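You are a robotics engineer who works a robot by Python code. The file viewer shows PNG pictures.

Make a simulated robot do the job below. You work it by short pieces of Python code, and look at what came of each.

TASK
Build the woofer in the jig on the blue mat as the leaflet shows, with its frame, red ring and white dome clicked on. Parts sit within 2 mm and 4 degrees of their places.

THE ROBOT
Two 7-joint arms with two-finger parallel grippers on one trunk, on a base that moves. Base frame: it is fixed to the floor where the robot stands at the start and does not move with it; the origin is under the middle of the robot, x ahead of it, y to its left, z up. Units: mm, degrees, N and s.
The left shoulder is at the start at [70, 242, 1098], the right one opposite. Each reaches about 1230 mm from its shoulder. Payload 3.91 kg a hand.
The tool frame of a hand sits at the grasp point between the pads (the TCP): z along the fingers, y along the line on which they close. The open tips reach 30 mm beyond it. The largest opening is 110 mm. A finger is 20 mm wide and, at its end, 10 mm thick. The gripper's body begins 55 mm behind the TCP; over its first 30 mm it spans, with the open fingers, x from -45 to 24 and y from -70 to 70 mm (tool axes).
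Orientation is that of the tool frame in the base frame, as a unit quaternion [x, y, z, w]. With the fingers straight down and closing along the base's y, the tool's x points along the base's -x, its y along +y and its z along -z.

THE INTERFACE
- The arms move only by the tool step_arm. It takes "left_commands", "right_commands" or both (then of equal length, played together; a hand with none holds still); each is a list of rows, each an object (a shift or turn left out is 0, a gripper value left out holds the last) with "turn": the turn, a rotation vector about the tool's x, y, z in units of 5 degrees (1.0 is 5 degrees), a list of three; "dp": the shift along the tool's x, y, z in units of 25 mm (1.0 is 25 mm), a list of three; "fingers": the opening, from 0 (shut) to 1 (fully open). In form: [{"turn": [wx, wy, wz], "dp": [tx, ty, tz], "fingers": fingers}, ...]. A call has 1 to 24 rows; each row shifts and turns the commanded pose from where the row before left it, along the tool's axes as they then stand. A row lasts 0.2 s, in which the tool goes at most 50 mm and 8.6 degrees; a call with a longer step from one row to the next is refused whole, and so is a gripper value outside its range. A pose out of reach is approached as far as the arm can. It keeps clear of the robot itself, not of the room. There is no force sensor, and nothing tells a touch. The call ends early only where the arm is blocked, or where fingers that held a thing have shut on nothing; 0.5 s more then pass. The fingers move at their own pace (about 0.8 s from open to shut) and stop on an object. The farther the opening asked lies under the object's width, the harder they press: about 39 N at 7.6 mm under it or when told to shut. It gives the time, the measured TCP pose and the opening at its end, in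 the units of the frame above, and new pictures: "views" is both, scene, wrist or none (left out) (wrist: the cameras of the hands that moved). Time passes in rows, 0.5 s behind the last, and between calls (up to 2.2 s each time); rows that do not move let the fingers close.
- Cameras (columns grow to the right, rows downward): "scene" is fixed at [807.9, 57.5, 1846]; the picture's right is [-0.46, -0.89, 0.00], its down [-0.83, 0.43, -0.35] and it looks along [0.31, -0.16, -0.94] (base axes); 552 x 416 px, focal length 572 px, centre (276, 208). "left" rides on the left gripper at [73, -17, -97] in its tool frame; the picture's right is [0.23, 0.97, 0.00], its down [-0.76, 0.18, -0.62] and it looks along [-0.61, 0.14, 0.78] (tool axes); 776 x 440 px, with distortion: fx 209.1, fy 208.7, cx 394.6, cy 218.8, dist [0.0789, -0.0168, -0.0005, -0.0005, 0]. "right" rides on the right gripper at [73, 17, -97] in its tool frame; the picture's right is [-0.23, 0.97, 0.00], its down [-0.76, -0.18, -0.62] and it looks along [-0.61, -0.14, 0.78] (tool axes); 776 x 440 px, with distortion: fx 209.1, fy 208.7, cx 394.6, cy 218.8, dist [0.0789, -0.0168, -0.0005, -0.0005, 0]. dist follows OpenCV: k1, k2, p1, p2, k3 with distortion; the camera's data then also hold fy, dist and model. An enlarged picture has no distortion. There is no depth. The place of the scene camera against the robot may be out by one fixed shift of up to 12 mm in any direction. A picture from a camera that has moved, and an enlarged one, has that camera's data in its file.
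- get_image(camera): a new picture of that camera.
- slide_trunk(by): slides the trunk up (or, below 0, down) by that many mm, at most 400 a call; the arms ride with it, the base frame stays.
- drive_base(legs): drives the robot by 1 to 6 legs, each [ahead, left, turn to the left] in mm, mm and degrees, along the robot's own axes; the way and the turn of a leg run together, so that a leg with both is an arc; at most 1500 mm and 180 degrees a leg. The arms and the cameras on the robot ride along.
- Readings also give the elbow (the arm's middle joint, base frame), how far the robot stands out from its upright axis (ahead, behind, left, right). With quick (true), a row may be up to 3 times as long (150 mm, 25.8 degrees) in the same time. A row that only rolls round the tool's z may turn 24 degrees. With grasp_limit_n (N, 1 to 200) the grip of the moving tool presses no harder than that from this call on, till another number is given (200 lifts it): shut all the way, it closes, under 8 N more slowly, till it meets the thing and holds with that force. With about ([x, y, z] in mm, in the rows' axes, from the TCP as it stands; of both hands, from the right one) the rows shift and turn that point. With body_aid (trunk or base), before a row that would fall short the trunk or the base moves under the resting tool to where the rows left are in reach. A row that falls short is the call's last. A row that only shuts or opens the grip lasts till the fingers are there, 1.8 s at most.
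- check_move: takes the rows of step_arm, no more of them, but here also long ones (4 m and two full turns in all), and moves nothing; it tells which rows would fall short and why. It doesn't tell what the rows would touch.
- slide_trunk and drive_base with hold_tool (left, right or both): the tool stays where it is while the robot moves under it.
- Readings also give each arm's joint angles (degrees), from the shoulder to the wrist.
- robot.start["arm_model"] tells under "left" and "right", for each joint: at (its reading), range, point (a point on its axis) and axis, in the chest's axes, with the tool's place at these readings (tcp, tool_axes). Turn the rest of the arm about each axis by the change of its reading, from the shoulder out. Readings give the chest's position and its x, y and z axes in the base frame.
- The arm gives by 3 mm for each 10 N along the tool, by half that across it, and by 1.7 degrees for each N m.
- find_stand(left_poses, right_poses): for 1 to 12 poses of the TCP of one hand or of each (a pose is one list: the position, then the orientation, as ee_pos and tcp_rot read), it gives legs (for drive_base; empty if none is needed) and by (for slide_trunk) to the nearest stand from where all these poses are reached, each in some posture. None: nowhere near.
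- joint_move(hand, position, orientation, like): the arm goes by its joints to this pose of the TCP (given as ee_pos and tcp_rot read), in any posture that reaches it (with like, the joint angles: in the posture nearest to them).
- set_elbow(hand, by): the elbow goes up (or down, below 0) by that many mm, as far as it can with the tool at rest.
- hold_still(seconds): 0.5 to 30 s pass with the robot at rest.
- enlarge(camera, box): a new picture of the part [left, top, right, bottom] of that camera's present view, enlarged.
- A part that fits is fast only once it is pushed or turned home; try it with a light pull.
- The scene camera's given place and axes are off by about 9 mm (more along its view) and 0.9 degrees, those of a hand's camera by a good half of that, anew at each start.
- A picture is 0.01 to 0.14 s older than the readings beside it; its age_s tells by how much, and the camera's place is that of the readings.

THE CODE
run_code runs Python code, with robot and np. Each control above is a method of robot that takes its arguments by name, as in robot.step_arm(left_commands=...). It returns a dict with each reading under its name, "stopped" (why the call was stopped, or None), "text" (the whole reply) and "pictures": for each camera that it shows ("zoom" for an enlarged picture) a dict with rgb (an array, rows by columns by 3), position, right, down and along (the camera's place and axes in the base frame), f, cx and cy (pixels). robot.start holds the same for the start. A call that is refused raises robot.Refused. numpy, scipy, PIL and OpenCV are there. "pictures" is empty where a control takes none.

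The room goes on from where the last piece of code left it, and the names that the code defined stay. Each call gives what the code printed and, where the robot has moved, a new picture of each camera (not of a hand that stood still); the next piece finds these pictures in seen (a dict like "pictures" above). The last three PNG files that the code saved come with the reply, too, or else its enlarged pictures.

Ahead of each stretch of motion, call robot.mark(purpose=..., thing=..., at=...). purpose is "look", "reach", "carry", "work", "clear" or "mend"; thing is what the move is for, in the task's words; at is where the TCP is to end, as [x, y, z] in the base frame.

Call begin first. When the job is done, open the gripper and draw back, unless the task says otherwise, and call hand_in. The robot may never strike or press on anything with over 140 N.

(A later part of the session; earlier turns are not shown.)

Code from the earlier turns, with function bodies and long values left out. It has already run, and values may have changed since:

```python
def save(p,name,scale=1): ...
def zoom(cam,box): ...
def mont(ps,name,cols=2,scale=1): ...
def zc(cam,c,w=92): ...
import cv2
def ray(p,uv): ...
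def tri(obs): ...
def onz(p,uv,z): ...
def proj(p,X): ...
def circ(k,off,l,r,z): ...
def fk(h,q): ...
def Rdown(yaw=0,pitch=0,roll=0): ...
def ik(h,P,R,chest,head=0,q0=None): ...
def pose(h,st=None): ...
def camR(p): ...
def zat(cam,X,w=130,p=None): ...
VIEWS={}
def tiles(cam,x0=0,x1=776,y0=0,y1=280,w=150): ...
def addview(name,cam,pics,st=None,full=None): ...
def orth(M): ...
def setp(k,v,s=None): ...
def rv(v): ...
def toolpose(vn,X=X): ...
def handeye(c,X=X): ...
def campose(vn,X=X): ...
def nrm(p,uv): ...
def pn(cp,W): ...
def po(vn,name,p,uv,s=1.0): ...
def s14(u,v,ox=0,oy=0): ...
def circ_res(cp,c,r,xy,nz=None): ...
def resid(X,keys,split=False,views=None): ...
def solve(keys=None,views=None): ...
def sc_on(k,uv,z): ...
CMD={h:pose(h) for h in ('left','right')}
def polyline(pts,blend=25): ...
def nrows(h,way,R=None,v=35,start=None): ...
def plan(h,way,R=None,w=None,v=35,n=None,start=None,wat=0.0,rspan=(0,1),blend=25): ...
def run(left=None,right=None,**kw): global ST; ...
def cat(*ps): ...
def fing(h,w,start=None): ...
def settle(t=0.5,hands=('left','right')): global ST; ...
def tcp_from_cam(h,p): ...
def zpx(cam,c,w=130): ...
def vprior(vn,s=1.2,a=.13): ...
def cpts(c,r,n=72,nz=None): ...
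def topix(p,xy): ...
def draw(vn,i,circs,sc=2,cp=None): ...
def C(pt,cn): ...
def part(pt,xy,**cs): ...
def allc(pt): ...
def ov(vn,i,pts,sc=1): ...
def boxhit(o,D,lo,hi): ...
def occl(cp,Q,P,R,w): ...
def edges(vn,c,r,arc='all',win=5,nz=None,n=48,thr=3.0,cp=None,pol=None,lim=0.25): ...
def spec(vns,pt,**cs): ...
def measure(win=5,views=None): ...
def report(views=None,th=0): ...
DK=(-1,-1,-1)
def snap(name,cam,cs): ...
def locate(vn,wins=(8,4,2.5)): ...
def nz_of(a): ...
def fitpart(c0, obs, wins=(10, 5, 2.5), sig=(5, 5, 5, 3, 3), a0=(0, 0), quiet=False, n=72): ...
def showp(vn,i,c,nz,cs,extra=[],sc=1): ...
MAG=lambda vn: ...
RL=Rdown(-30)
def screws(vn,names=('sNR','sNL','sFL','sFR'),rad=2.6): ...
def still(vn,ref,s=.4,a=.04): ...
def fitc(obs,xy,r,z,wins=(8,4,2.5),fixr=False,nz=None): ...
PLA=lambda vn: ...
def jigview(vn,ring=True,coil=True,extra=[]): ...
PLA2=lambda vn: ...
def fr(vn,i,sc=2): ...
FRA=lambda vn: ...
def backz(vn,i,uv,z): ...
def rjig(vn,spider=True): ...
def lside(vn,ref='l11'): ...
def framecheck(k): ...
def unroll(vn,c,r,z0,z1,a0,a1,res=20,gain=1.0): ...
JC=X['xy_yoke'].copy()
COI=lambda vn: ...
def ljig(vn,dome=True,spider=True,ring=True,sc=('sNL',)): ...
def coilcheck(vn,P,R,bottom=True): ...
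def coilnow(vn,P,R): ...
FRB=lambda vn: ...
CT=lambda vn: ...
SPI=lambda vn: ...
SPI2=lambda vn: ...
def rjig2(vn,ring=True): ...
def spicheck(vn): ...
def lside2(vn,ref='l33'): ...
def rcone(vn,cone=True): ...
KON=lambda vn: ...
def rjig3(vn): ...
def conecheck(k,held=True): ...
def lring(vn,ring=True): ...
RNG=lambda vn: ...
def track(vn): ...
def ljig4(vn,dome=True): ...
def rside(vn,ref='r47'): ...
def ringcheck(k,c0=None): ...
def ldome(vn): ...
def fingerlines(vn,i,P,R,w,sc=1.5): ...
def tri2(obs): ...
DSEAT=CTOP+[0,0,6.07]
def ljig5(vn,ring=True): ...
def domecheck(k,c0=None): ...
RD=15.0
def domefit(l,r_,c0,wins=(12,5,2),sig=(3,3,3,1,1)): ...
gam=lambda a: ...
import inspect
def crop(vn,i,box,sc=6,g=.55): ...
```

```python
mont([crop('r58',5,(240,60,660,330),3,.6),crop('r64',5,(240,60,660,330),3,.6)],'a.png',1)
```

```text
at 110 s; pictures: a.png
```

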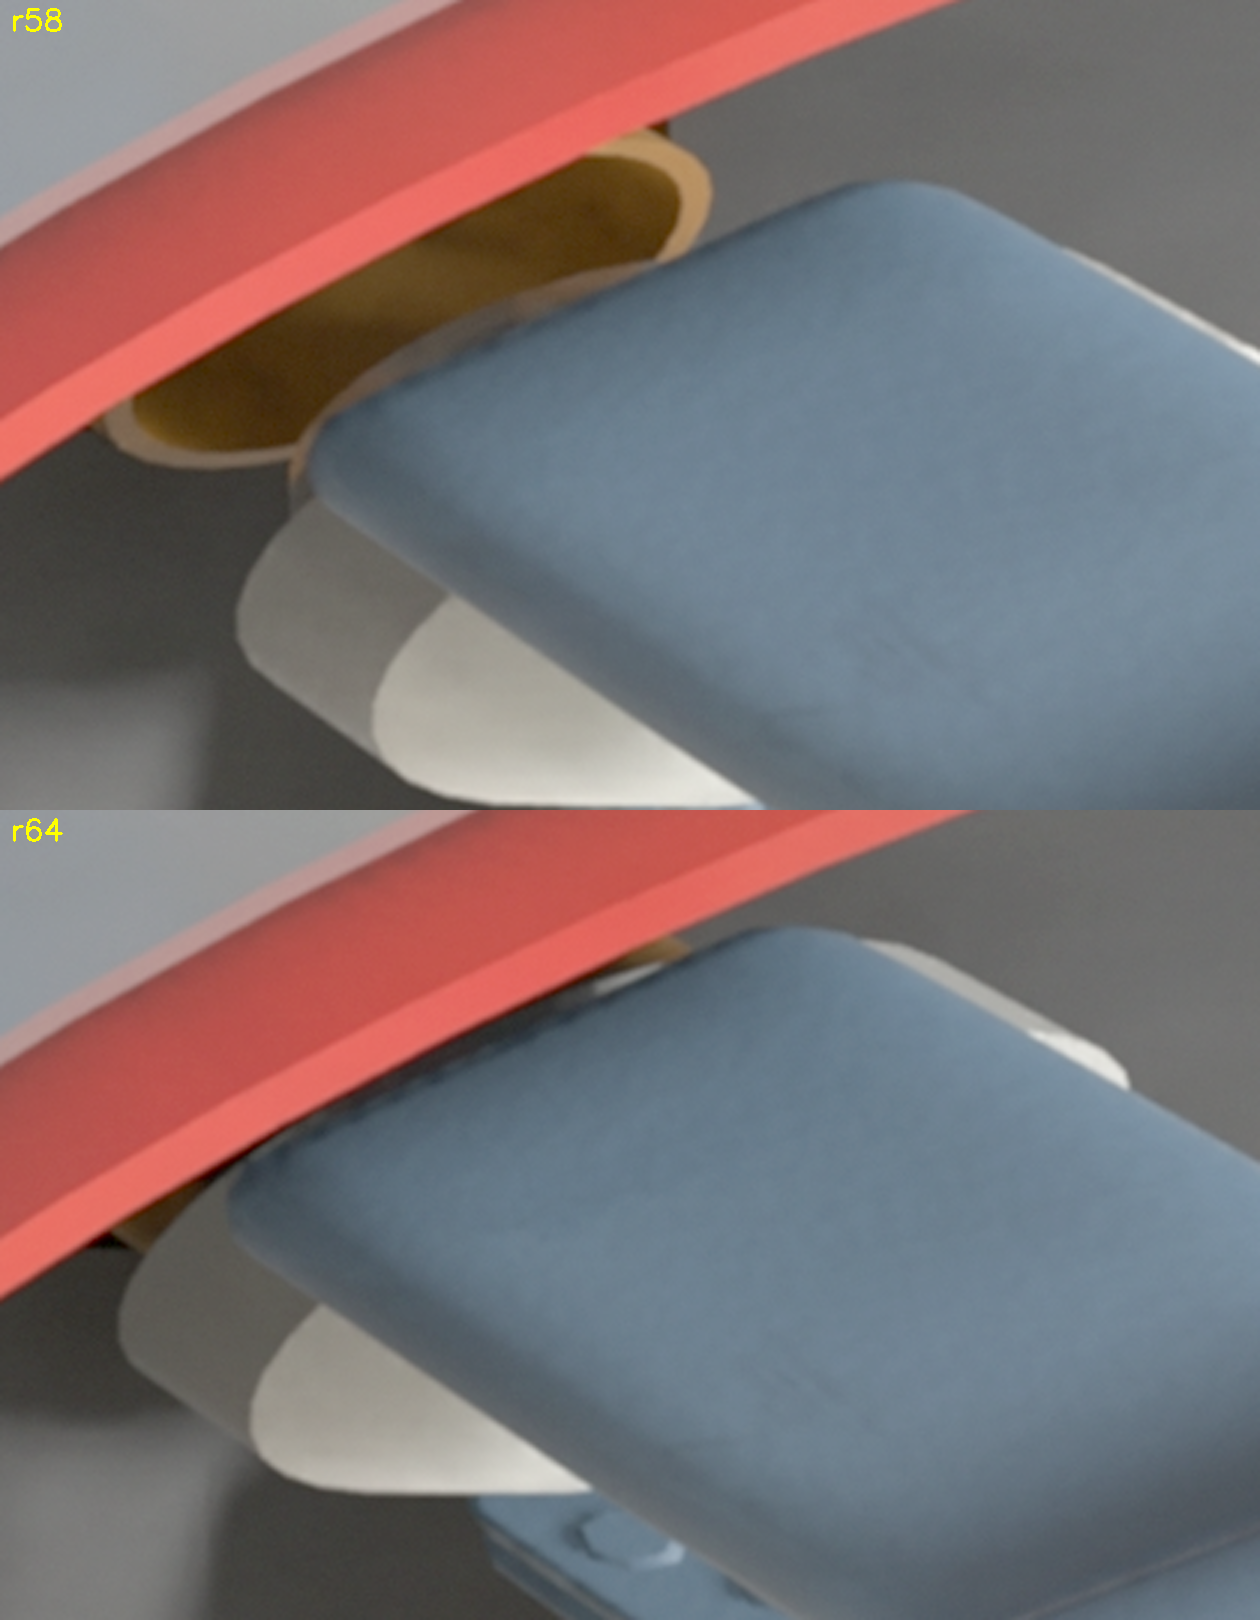

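```python
P0=CMD['left'][0].copy()
end=np.array([1110.,80,950])
robot.mark(purpose='clear',thing='white dome',at=end.tolist())
p=plan('left',[P0+[.8,0,70],end],w=110,wat=.22,n=9,blend=30)
acc=P0.copy()
for r_ in p[0]:
    acc=acc+RL@np.array(r_['dp'])*25;print(acc,r_.get('fingers'))
run(p)
```

```text
[1112.84 -125.73  880.62] None
[1113.2  -123.66  915.23] None
[1112.94  -96.83  934.01] 1.0
[1112.37  -62.17  937.2 ] 1.0
[1111.79  -27.49  940.32] 1.0
[1111.21    7.18  943.44] 1.0
[1110.64   41.86  946.57] 1.0
[1110.2    67.86  948.91] 1.0
[1110.   80.  950.] 1.0
left t 112.0 pos [1110.7   81.4  951.6] err [0.7 1.4 1.6] rot err [-0.03 -0.11  0.09] w 109.8 elbow [951.7, 560.5, 1163.1] q [80.7, 39.4, -89.2, 116.4, 80.7, -88.3, 46.9]
at 112 s; pictures: scene, left
```

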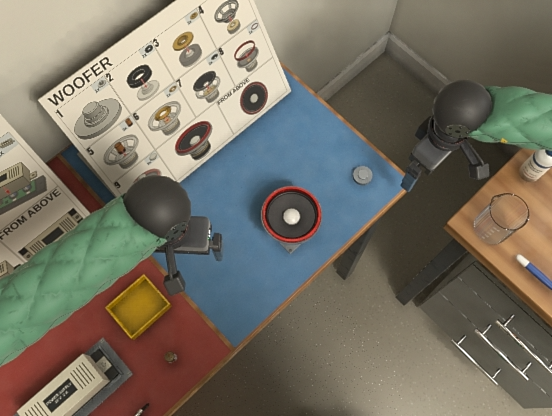

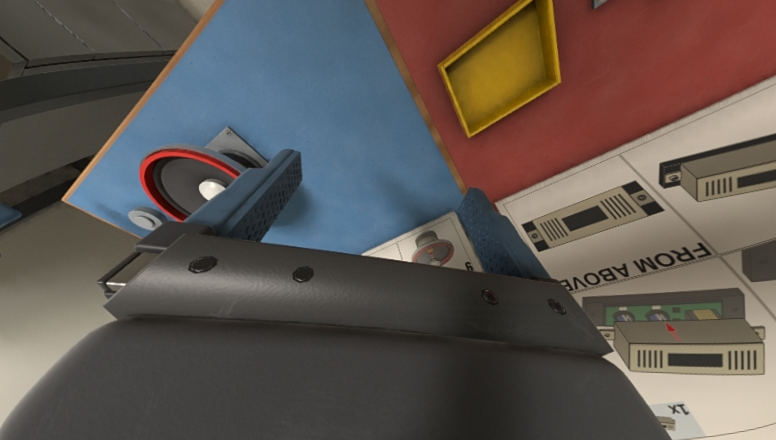

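```python
rside('r67');VIEWS['r67']['pics'].append(zpx('right',(711,245)))
cs=[(DSEAT,RD),(DSEAT-[0,0,6.07],RD)]
a=draw('r67',5,cs,1.5);b=draw('r67',0,[],1.5)
mont([a,b],'a.png',1)
s1=zpx('scene',(291,217),95);s2=zpx('scene',(200,130),190);l1=zpx('left',(205,180),160)
mont([s1,s2,l1,zpx('scene',(361,175),92)],'b.png',2)
now=robot.get_image(camera='scene')['pictures']['scene']
mont([robot.start['pictures']['scene'],now],'c.png',2,1.5)
```

```text
r67 [('sNR', [-0.36, -0.37], 28), ('sNL', [-0.51, -0.46], 48)]
r67 [('sNR', [0.06, 0.04], 28), ('sNL', [-0.05, -0.05], 48)]
r67 tool [1082.41 -399.41  868.81] vs cmd [-2.59  0.59 -1.19] [ 0.31 -0.24 -0.15] | vs reading [2.01 1.09 0.91] dv [ 0.35  0.48 -0.09  0.01  0.   -0.03] sd [0.33 0.46 0.47 0.05 0.06 0.05]
at 112 s; pictures: a.png, b.png, c.png
```

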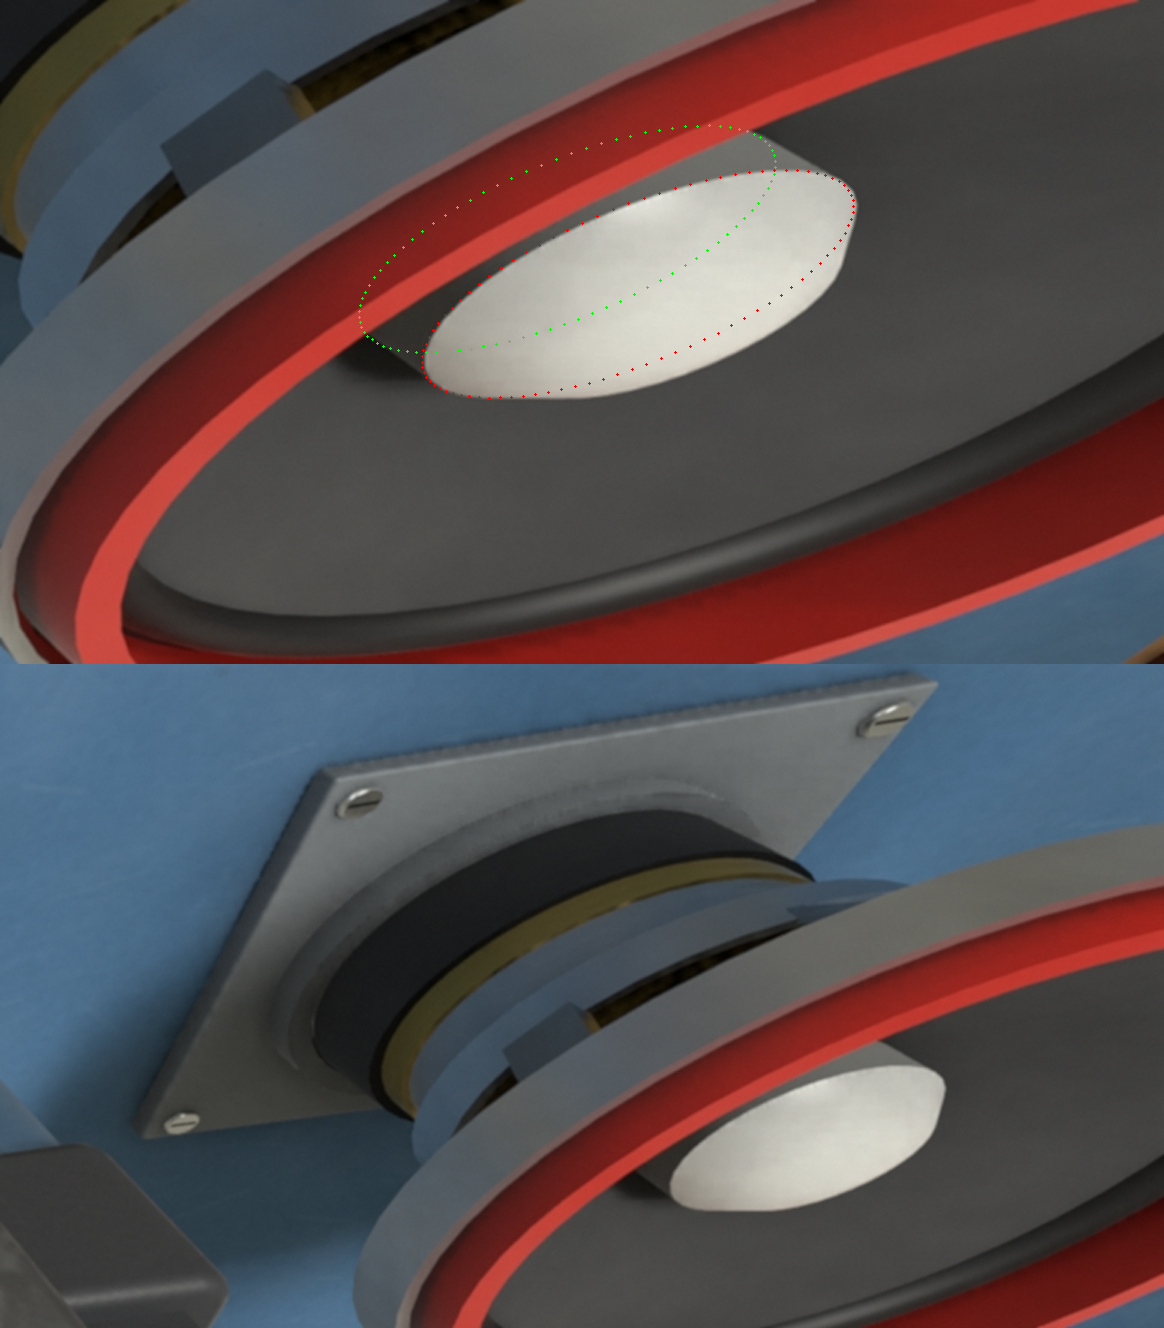

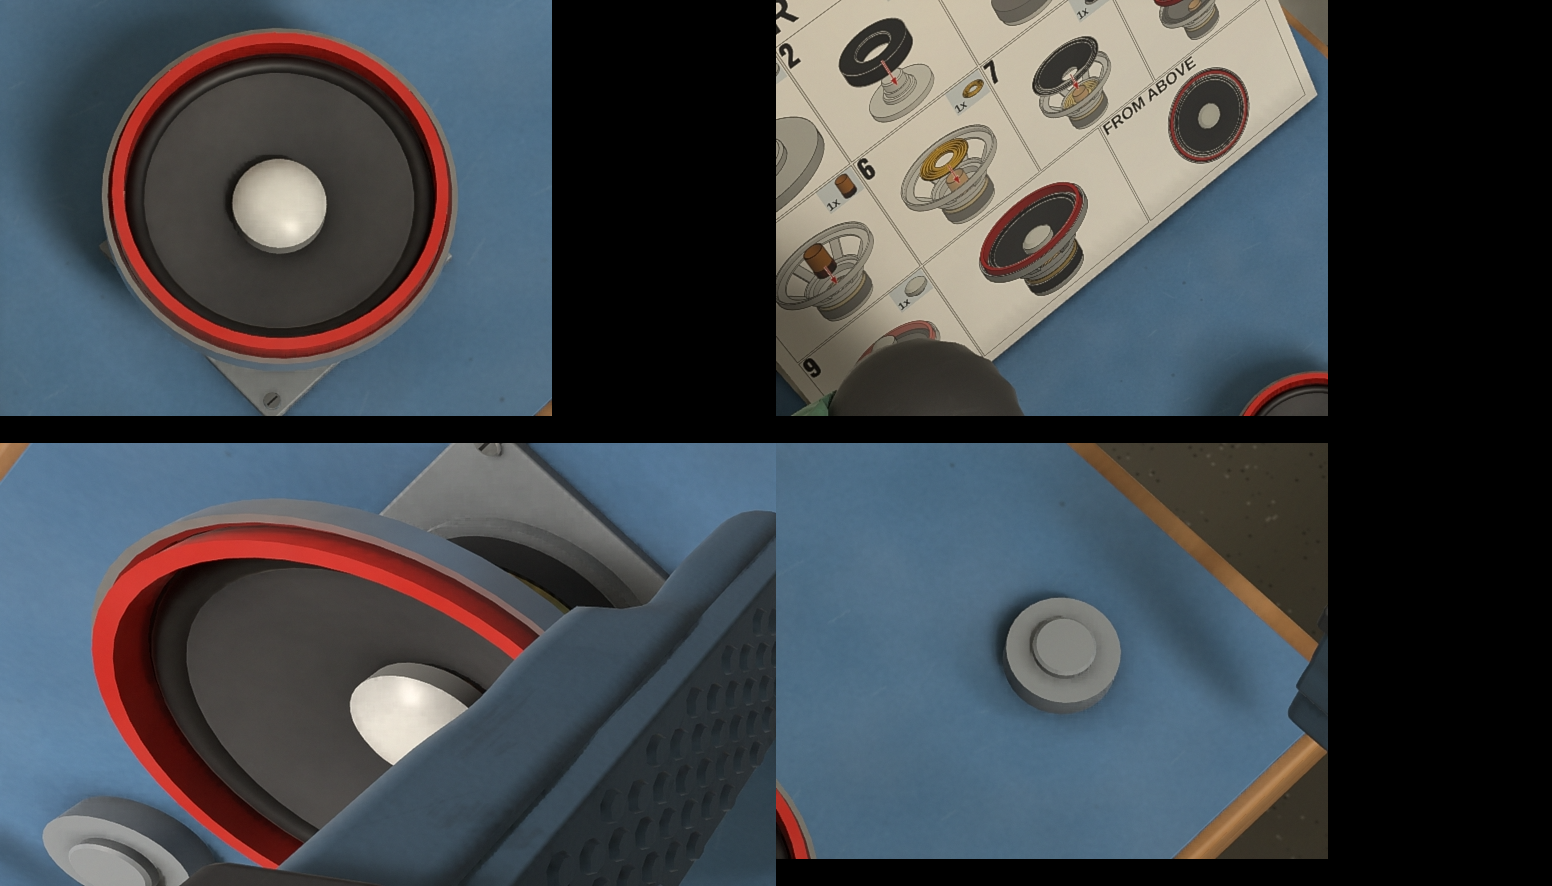

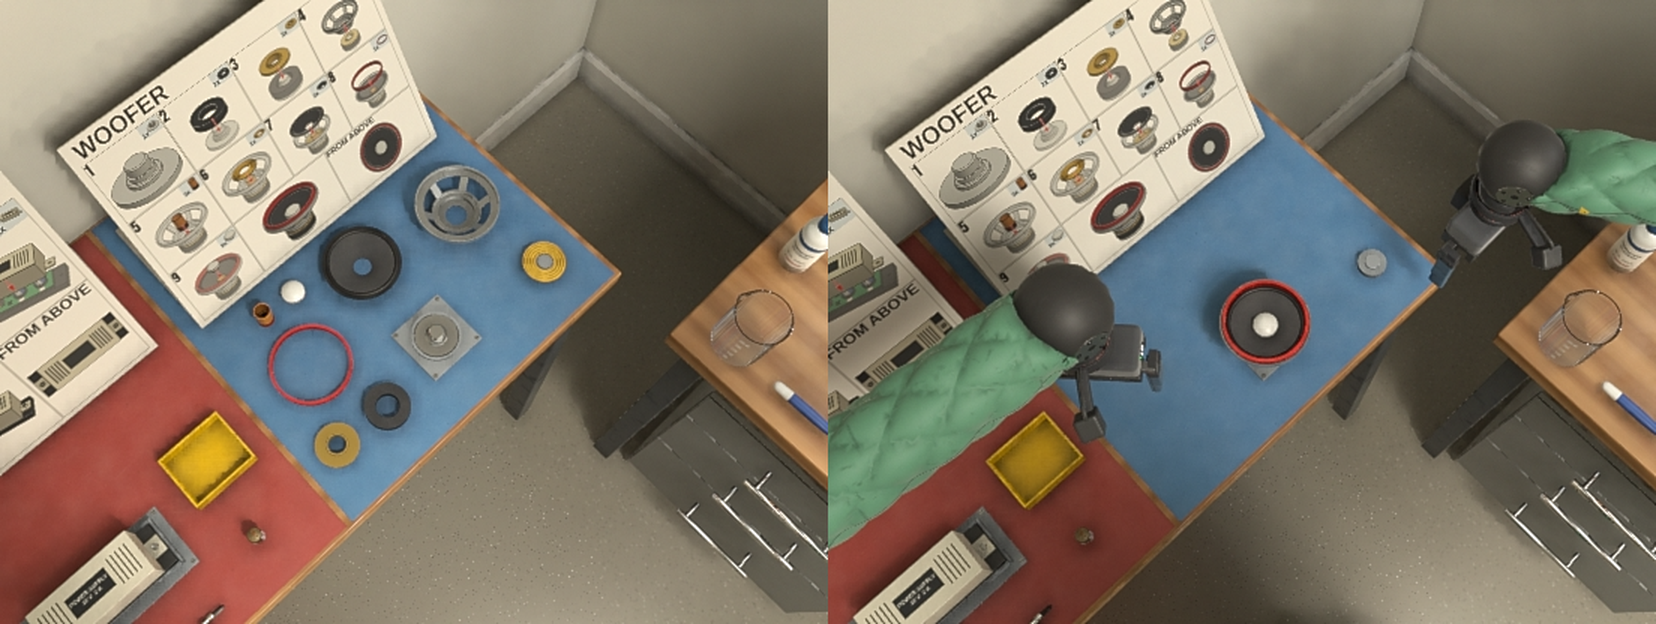

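```python
print([k for k in VIEWS if k[0]=='r'][-22:])
def gray(vn,i): return cv2.cvtColor(VIEWS[vn]['pics'][i]['rgb'],cv2.COLOR_RGB2GRAY).astype(np.float32)
def shift(a,b,box):
    x0,y0,x1,y1=box;A=cv2.GaussianBlur(a,(0,0),1.2);B=cv2.GaussianBlur(b,(0,0),1.2)
    g=lambda I:np.hypot(cv2.Sobel(I,cv2.CV_32F,1,0),cv2.Sobel(I,cv2.CV_32F,0,1))
    m=cv2.matchTemplate(g(B)[y0-12:y1+12,x0-12:x1+12],g(A)[y0:y1,x0:x1],cv2.TM_CCOEFF_NORMED)
    _,v,_,l=cv2.minMaxLoc(m);return (l[0]-12,l[1]-12,round(v,2))
bx={'screw':(215,70,270,115),'magnetL':(200,190,250,280),'magnetR':(400,85,540,125),'plate':(245,215,300,300),'frame':(228,340,300,425),'ring':(640,140,760,200)}
for ref in ('r54','r55','r58'):
    if ref in VIEWS and len(VIEWS[ref]['pics'])>=5:
        print(ref,{k:shift(gray(ref,0),gray('r67',0),b) for k,b in bx.items()})
VIEWS['r67']['others']=[]
c,nz=fitpart(DSEAT,[('l66',RD,0,lambda s,e:s>.2,DK),('l66',RD,-6.07,lambda s,e:s>.4,DK),('l66',RD,0,lambda s,e:s<-.6,DK),('r67',RD,0,lambda s,e:s>0,DK)],wins=(12,5,2),sig=(3,3,3,2,2),n=180)
print('dome rel jig axis',c[:2]-JC,'rel seat z',c[2]-DSEAT[2],'tilt',np.degrees(np.arccos(nz[2])))
```

```text
['r42', 'r43', 'r44', 'r45', 'r46', 'r47', 'r51', 'r52', 'r53', 'r54', 'r55', 'r56', 'r58', 'r59', 'r60', 'r61', 'r62', 'r63', 'r64', 'r65', 'r66', 'r67']
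r54 {'screw': (3, 2, 0.96), 'magnetL': (3, 1, 0.97), 'magnetR': (3, 1, 0.97), 'plate': (3, 1, 0.97), 'frame': (4, -1, 0.64), 'ring': (4, -1, 0.99)}
r55 {'screw': (1, 0, 0.97), 'magnetL': (1, 0, 0.88), 'magnetR': (2, 0, 0.98), 'plate': (4, 0, 0.92), 'frame': (4, 1, 0.99), 'ring': (6, 0, 1.0)}
r58 {'screw': (1, 0, 0.98), 'magnetL': (1, 0, 0.93), 'magnetR': (0, 0, 0.99), 'plate': (3, 1, 0.93), 'frame': (4, 1, 0.98), 'ring': (5, 1, 0.99)}
part [1111.79 -126.53  833.54   -0.07   -0.18] sd [0.03 0.02 0.05 0.1  0.21] [('l66', 15.0, 66, 0.13), ('l66', 15.0, 56, 0.28), ('l66', 15.0, 62, 0.21), ('r67', 15.0, 87, 0.19)]
dome rel jig axis [-0.73 -0.69] rel seat z 0.4644535188095915 tilt 0.1990493602847065
at 112 s; pictures: none, as the robot has not moved
```

```python
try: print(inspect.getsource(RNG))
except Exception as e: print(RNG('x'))
for l,r_ in (('l55','r55'),('l61','r61'),('l66','r67')):
    if l in VIEWS:
        c,nz=fitpart(np.array([1111.7,-126.5,847.86]),RNG(l)+RNG(r_),wins=(10,5,2),sig=(3,3,3,2,2),n=180)
        print(l,'ring rel axis',c[:2]-JC,np.linalg.norm(c[:2]-JC),'z',c[2],'tilt',np.degrees(np.arccos(nz[2])))
```

```text
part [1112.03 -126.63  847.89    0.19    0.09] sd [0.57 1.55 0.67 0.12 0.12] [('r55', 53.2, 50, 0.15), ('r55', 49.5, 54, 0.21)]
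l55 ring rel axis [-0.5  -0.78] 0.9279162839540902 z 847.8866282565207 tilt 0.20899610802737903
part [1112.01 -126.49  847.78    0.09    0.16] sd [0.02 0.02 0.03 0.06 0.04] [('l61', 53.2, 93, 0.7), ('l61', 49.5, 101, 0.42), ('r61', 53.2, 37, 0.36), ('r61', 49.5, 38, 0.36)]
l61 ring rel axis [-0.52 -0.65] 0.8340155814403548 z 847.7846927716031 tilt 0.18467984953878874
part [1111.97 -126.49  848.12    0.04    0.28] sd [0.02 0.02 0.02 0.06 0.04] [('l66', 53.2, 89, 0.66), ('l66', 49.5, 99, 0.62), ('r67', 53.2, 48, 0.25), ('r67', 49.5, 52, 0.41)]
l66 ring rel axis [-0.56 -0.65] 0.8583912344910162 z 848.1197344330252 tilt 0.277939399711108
at 112 s; pictures: none, as the robot has not moved
```

```python
addview('s67','scene',[zpx('scene',(291,217),92)])
for s_,r_ in (('s55','r55'),('s67','r67')):
    c,nz=fitpart(np.array([1111.7,-126.5,847.86]),RNG(s_)+RNG(r_),wins=(10,5,2),sig=(3,3,3,2,2),n=180)
    print(s_,'ring rel axis',c[:2]-JC,np.linalg.norm(c[:2]-JC),'z',c[2],'tilt',np.degrees(np.arccos(nz[2])))
cr,nr=c,nz
c,nz=fitpart(DSEAT,[('s67',RD,0,'all',DK),('r67',RD,0,lambda s,e:s>0,DK)],wins=(8,4,2),sig=(3,3,3,2,2),n=180)
print('dome rel jig axis',c[:2]-JC,'rel seat z',c[2]-DSEAT[2],'tilt',np.degrees(np.arccos(nz[2])))
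mont([draw('s67',0,[(cr,53.16,nr),(cr,49.53,nr),(c,RD,nz)],2)],'a.png',1)
mont([crop('r55',0,(150,50,650,440),2,.7),crop('r67',0,(150,50,650,440),2,.7)],'b.png',1)
```

```text
part [1111.98 -126.51  847.86    0.19    0.09] sd [0.03 0.02 0.02 0.05 0.03] [('s55', 53.2, 180, 0.22), ('s55', 49.5, 180, 0.15), ('r55', 53.2, 49, 0.17), ('r55', 49.5, 53, 0.23)]
s55 ring rel axis [-0.54 -0.67] 0.8624105876738956 z 847.855664279621 tilt 0.2075287752254988
part [1112.05 -125.66  847.83    0.19    0.12] sd [0.03 0.02 0.02 0.05 0.03] [('s67', 53.2, 180, 0.22), ('s67', 49.5, 180, 0.15), ('r67', 53.2, 48, 0.17), ('r67', 49.5, 52, 0.21)]
s67 ring rel axis [-0.47  0.18] 0.5067079921279877 z 847.8300131051408 tilt 0.2229024962393088
part [1112.   -125.77  833.18   -0.14   -0.29] sd [0.03 0.03 0.06 0.16 0.3 ] [('s67', 15.0, 180, 0.23), ('r67', 15.0, 87, 0.12)]
dome rel jig axis [-0.53  0.07] rel seat z 0.1055006805326002 tilt 0.32063707517431184
at 112 s; pictures: a.png, b.png
```

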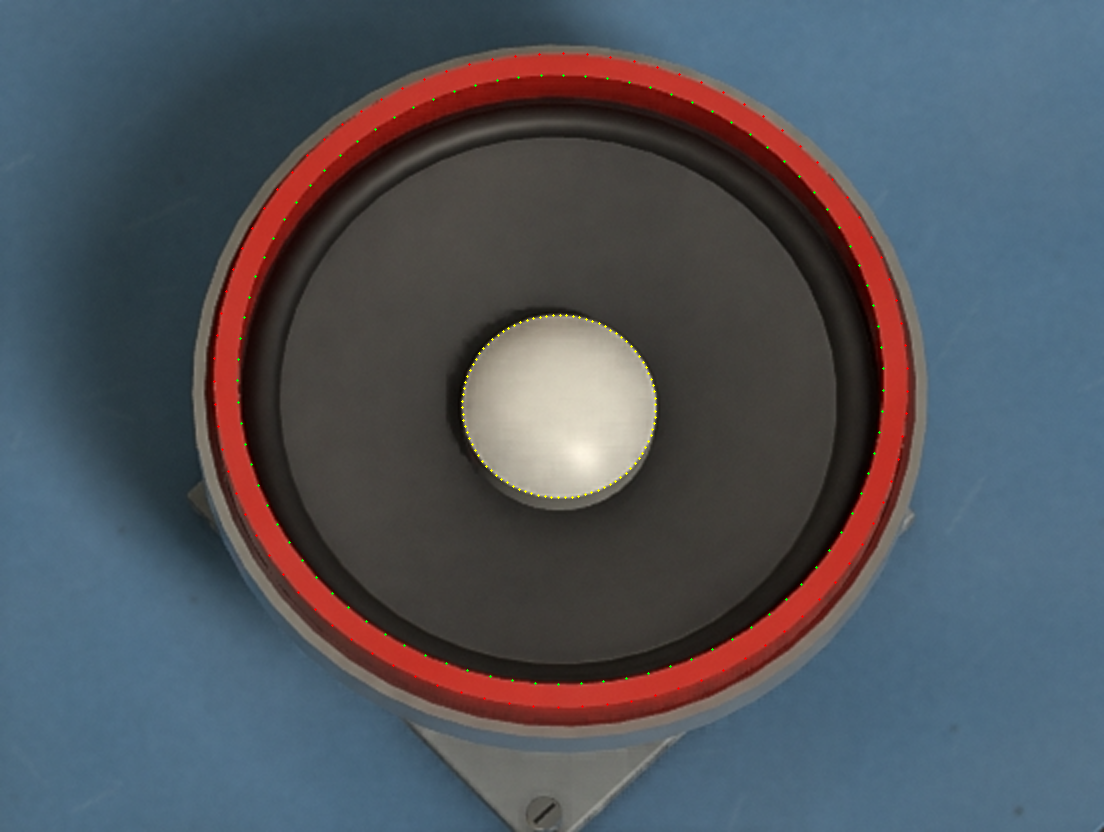

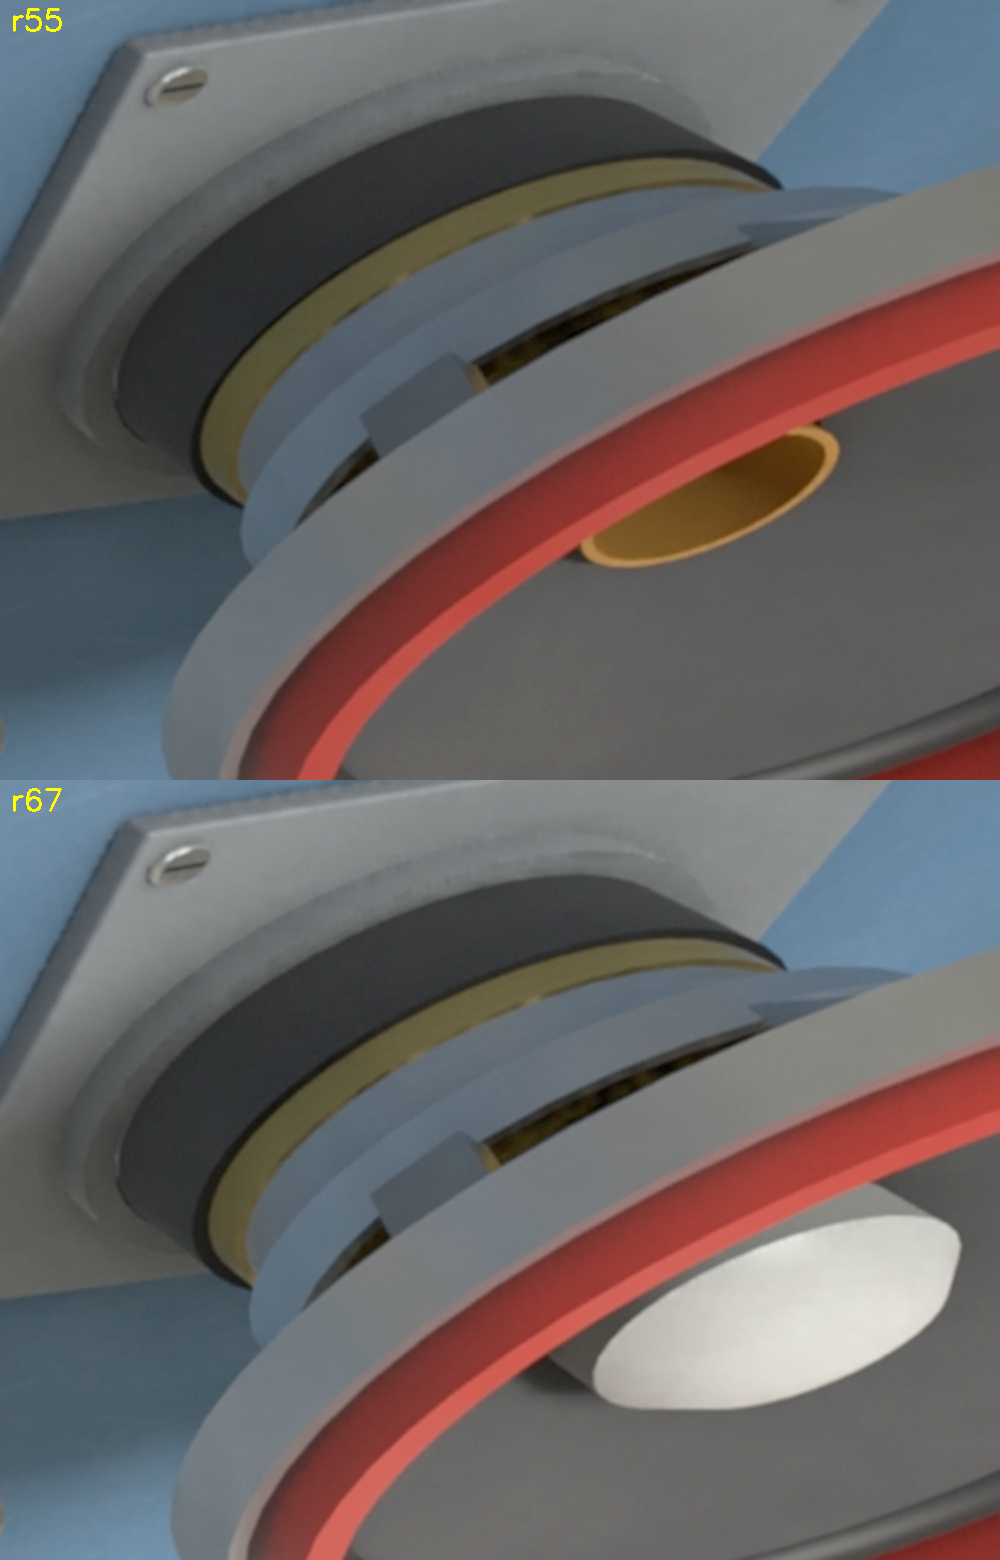

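Request:
hand_in()

```text
Handed in.
```

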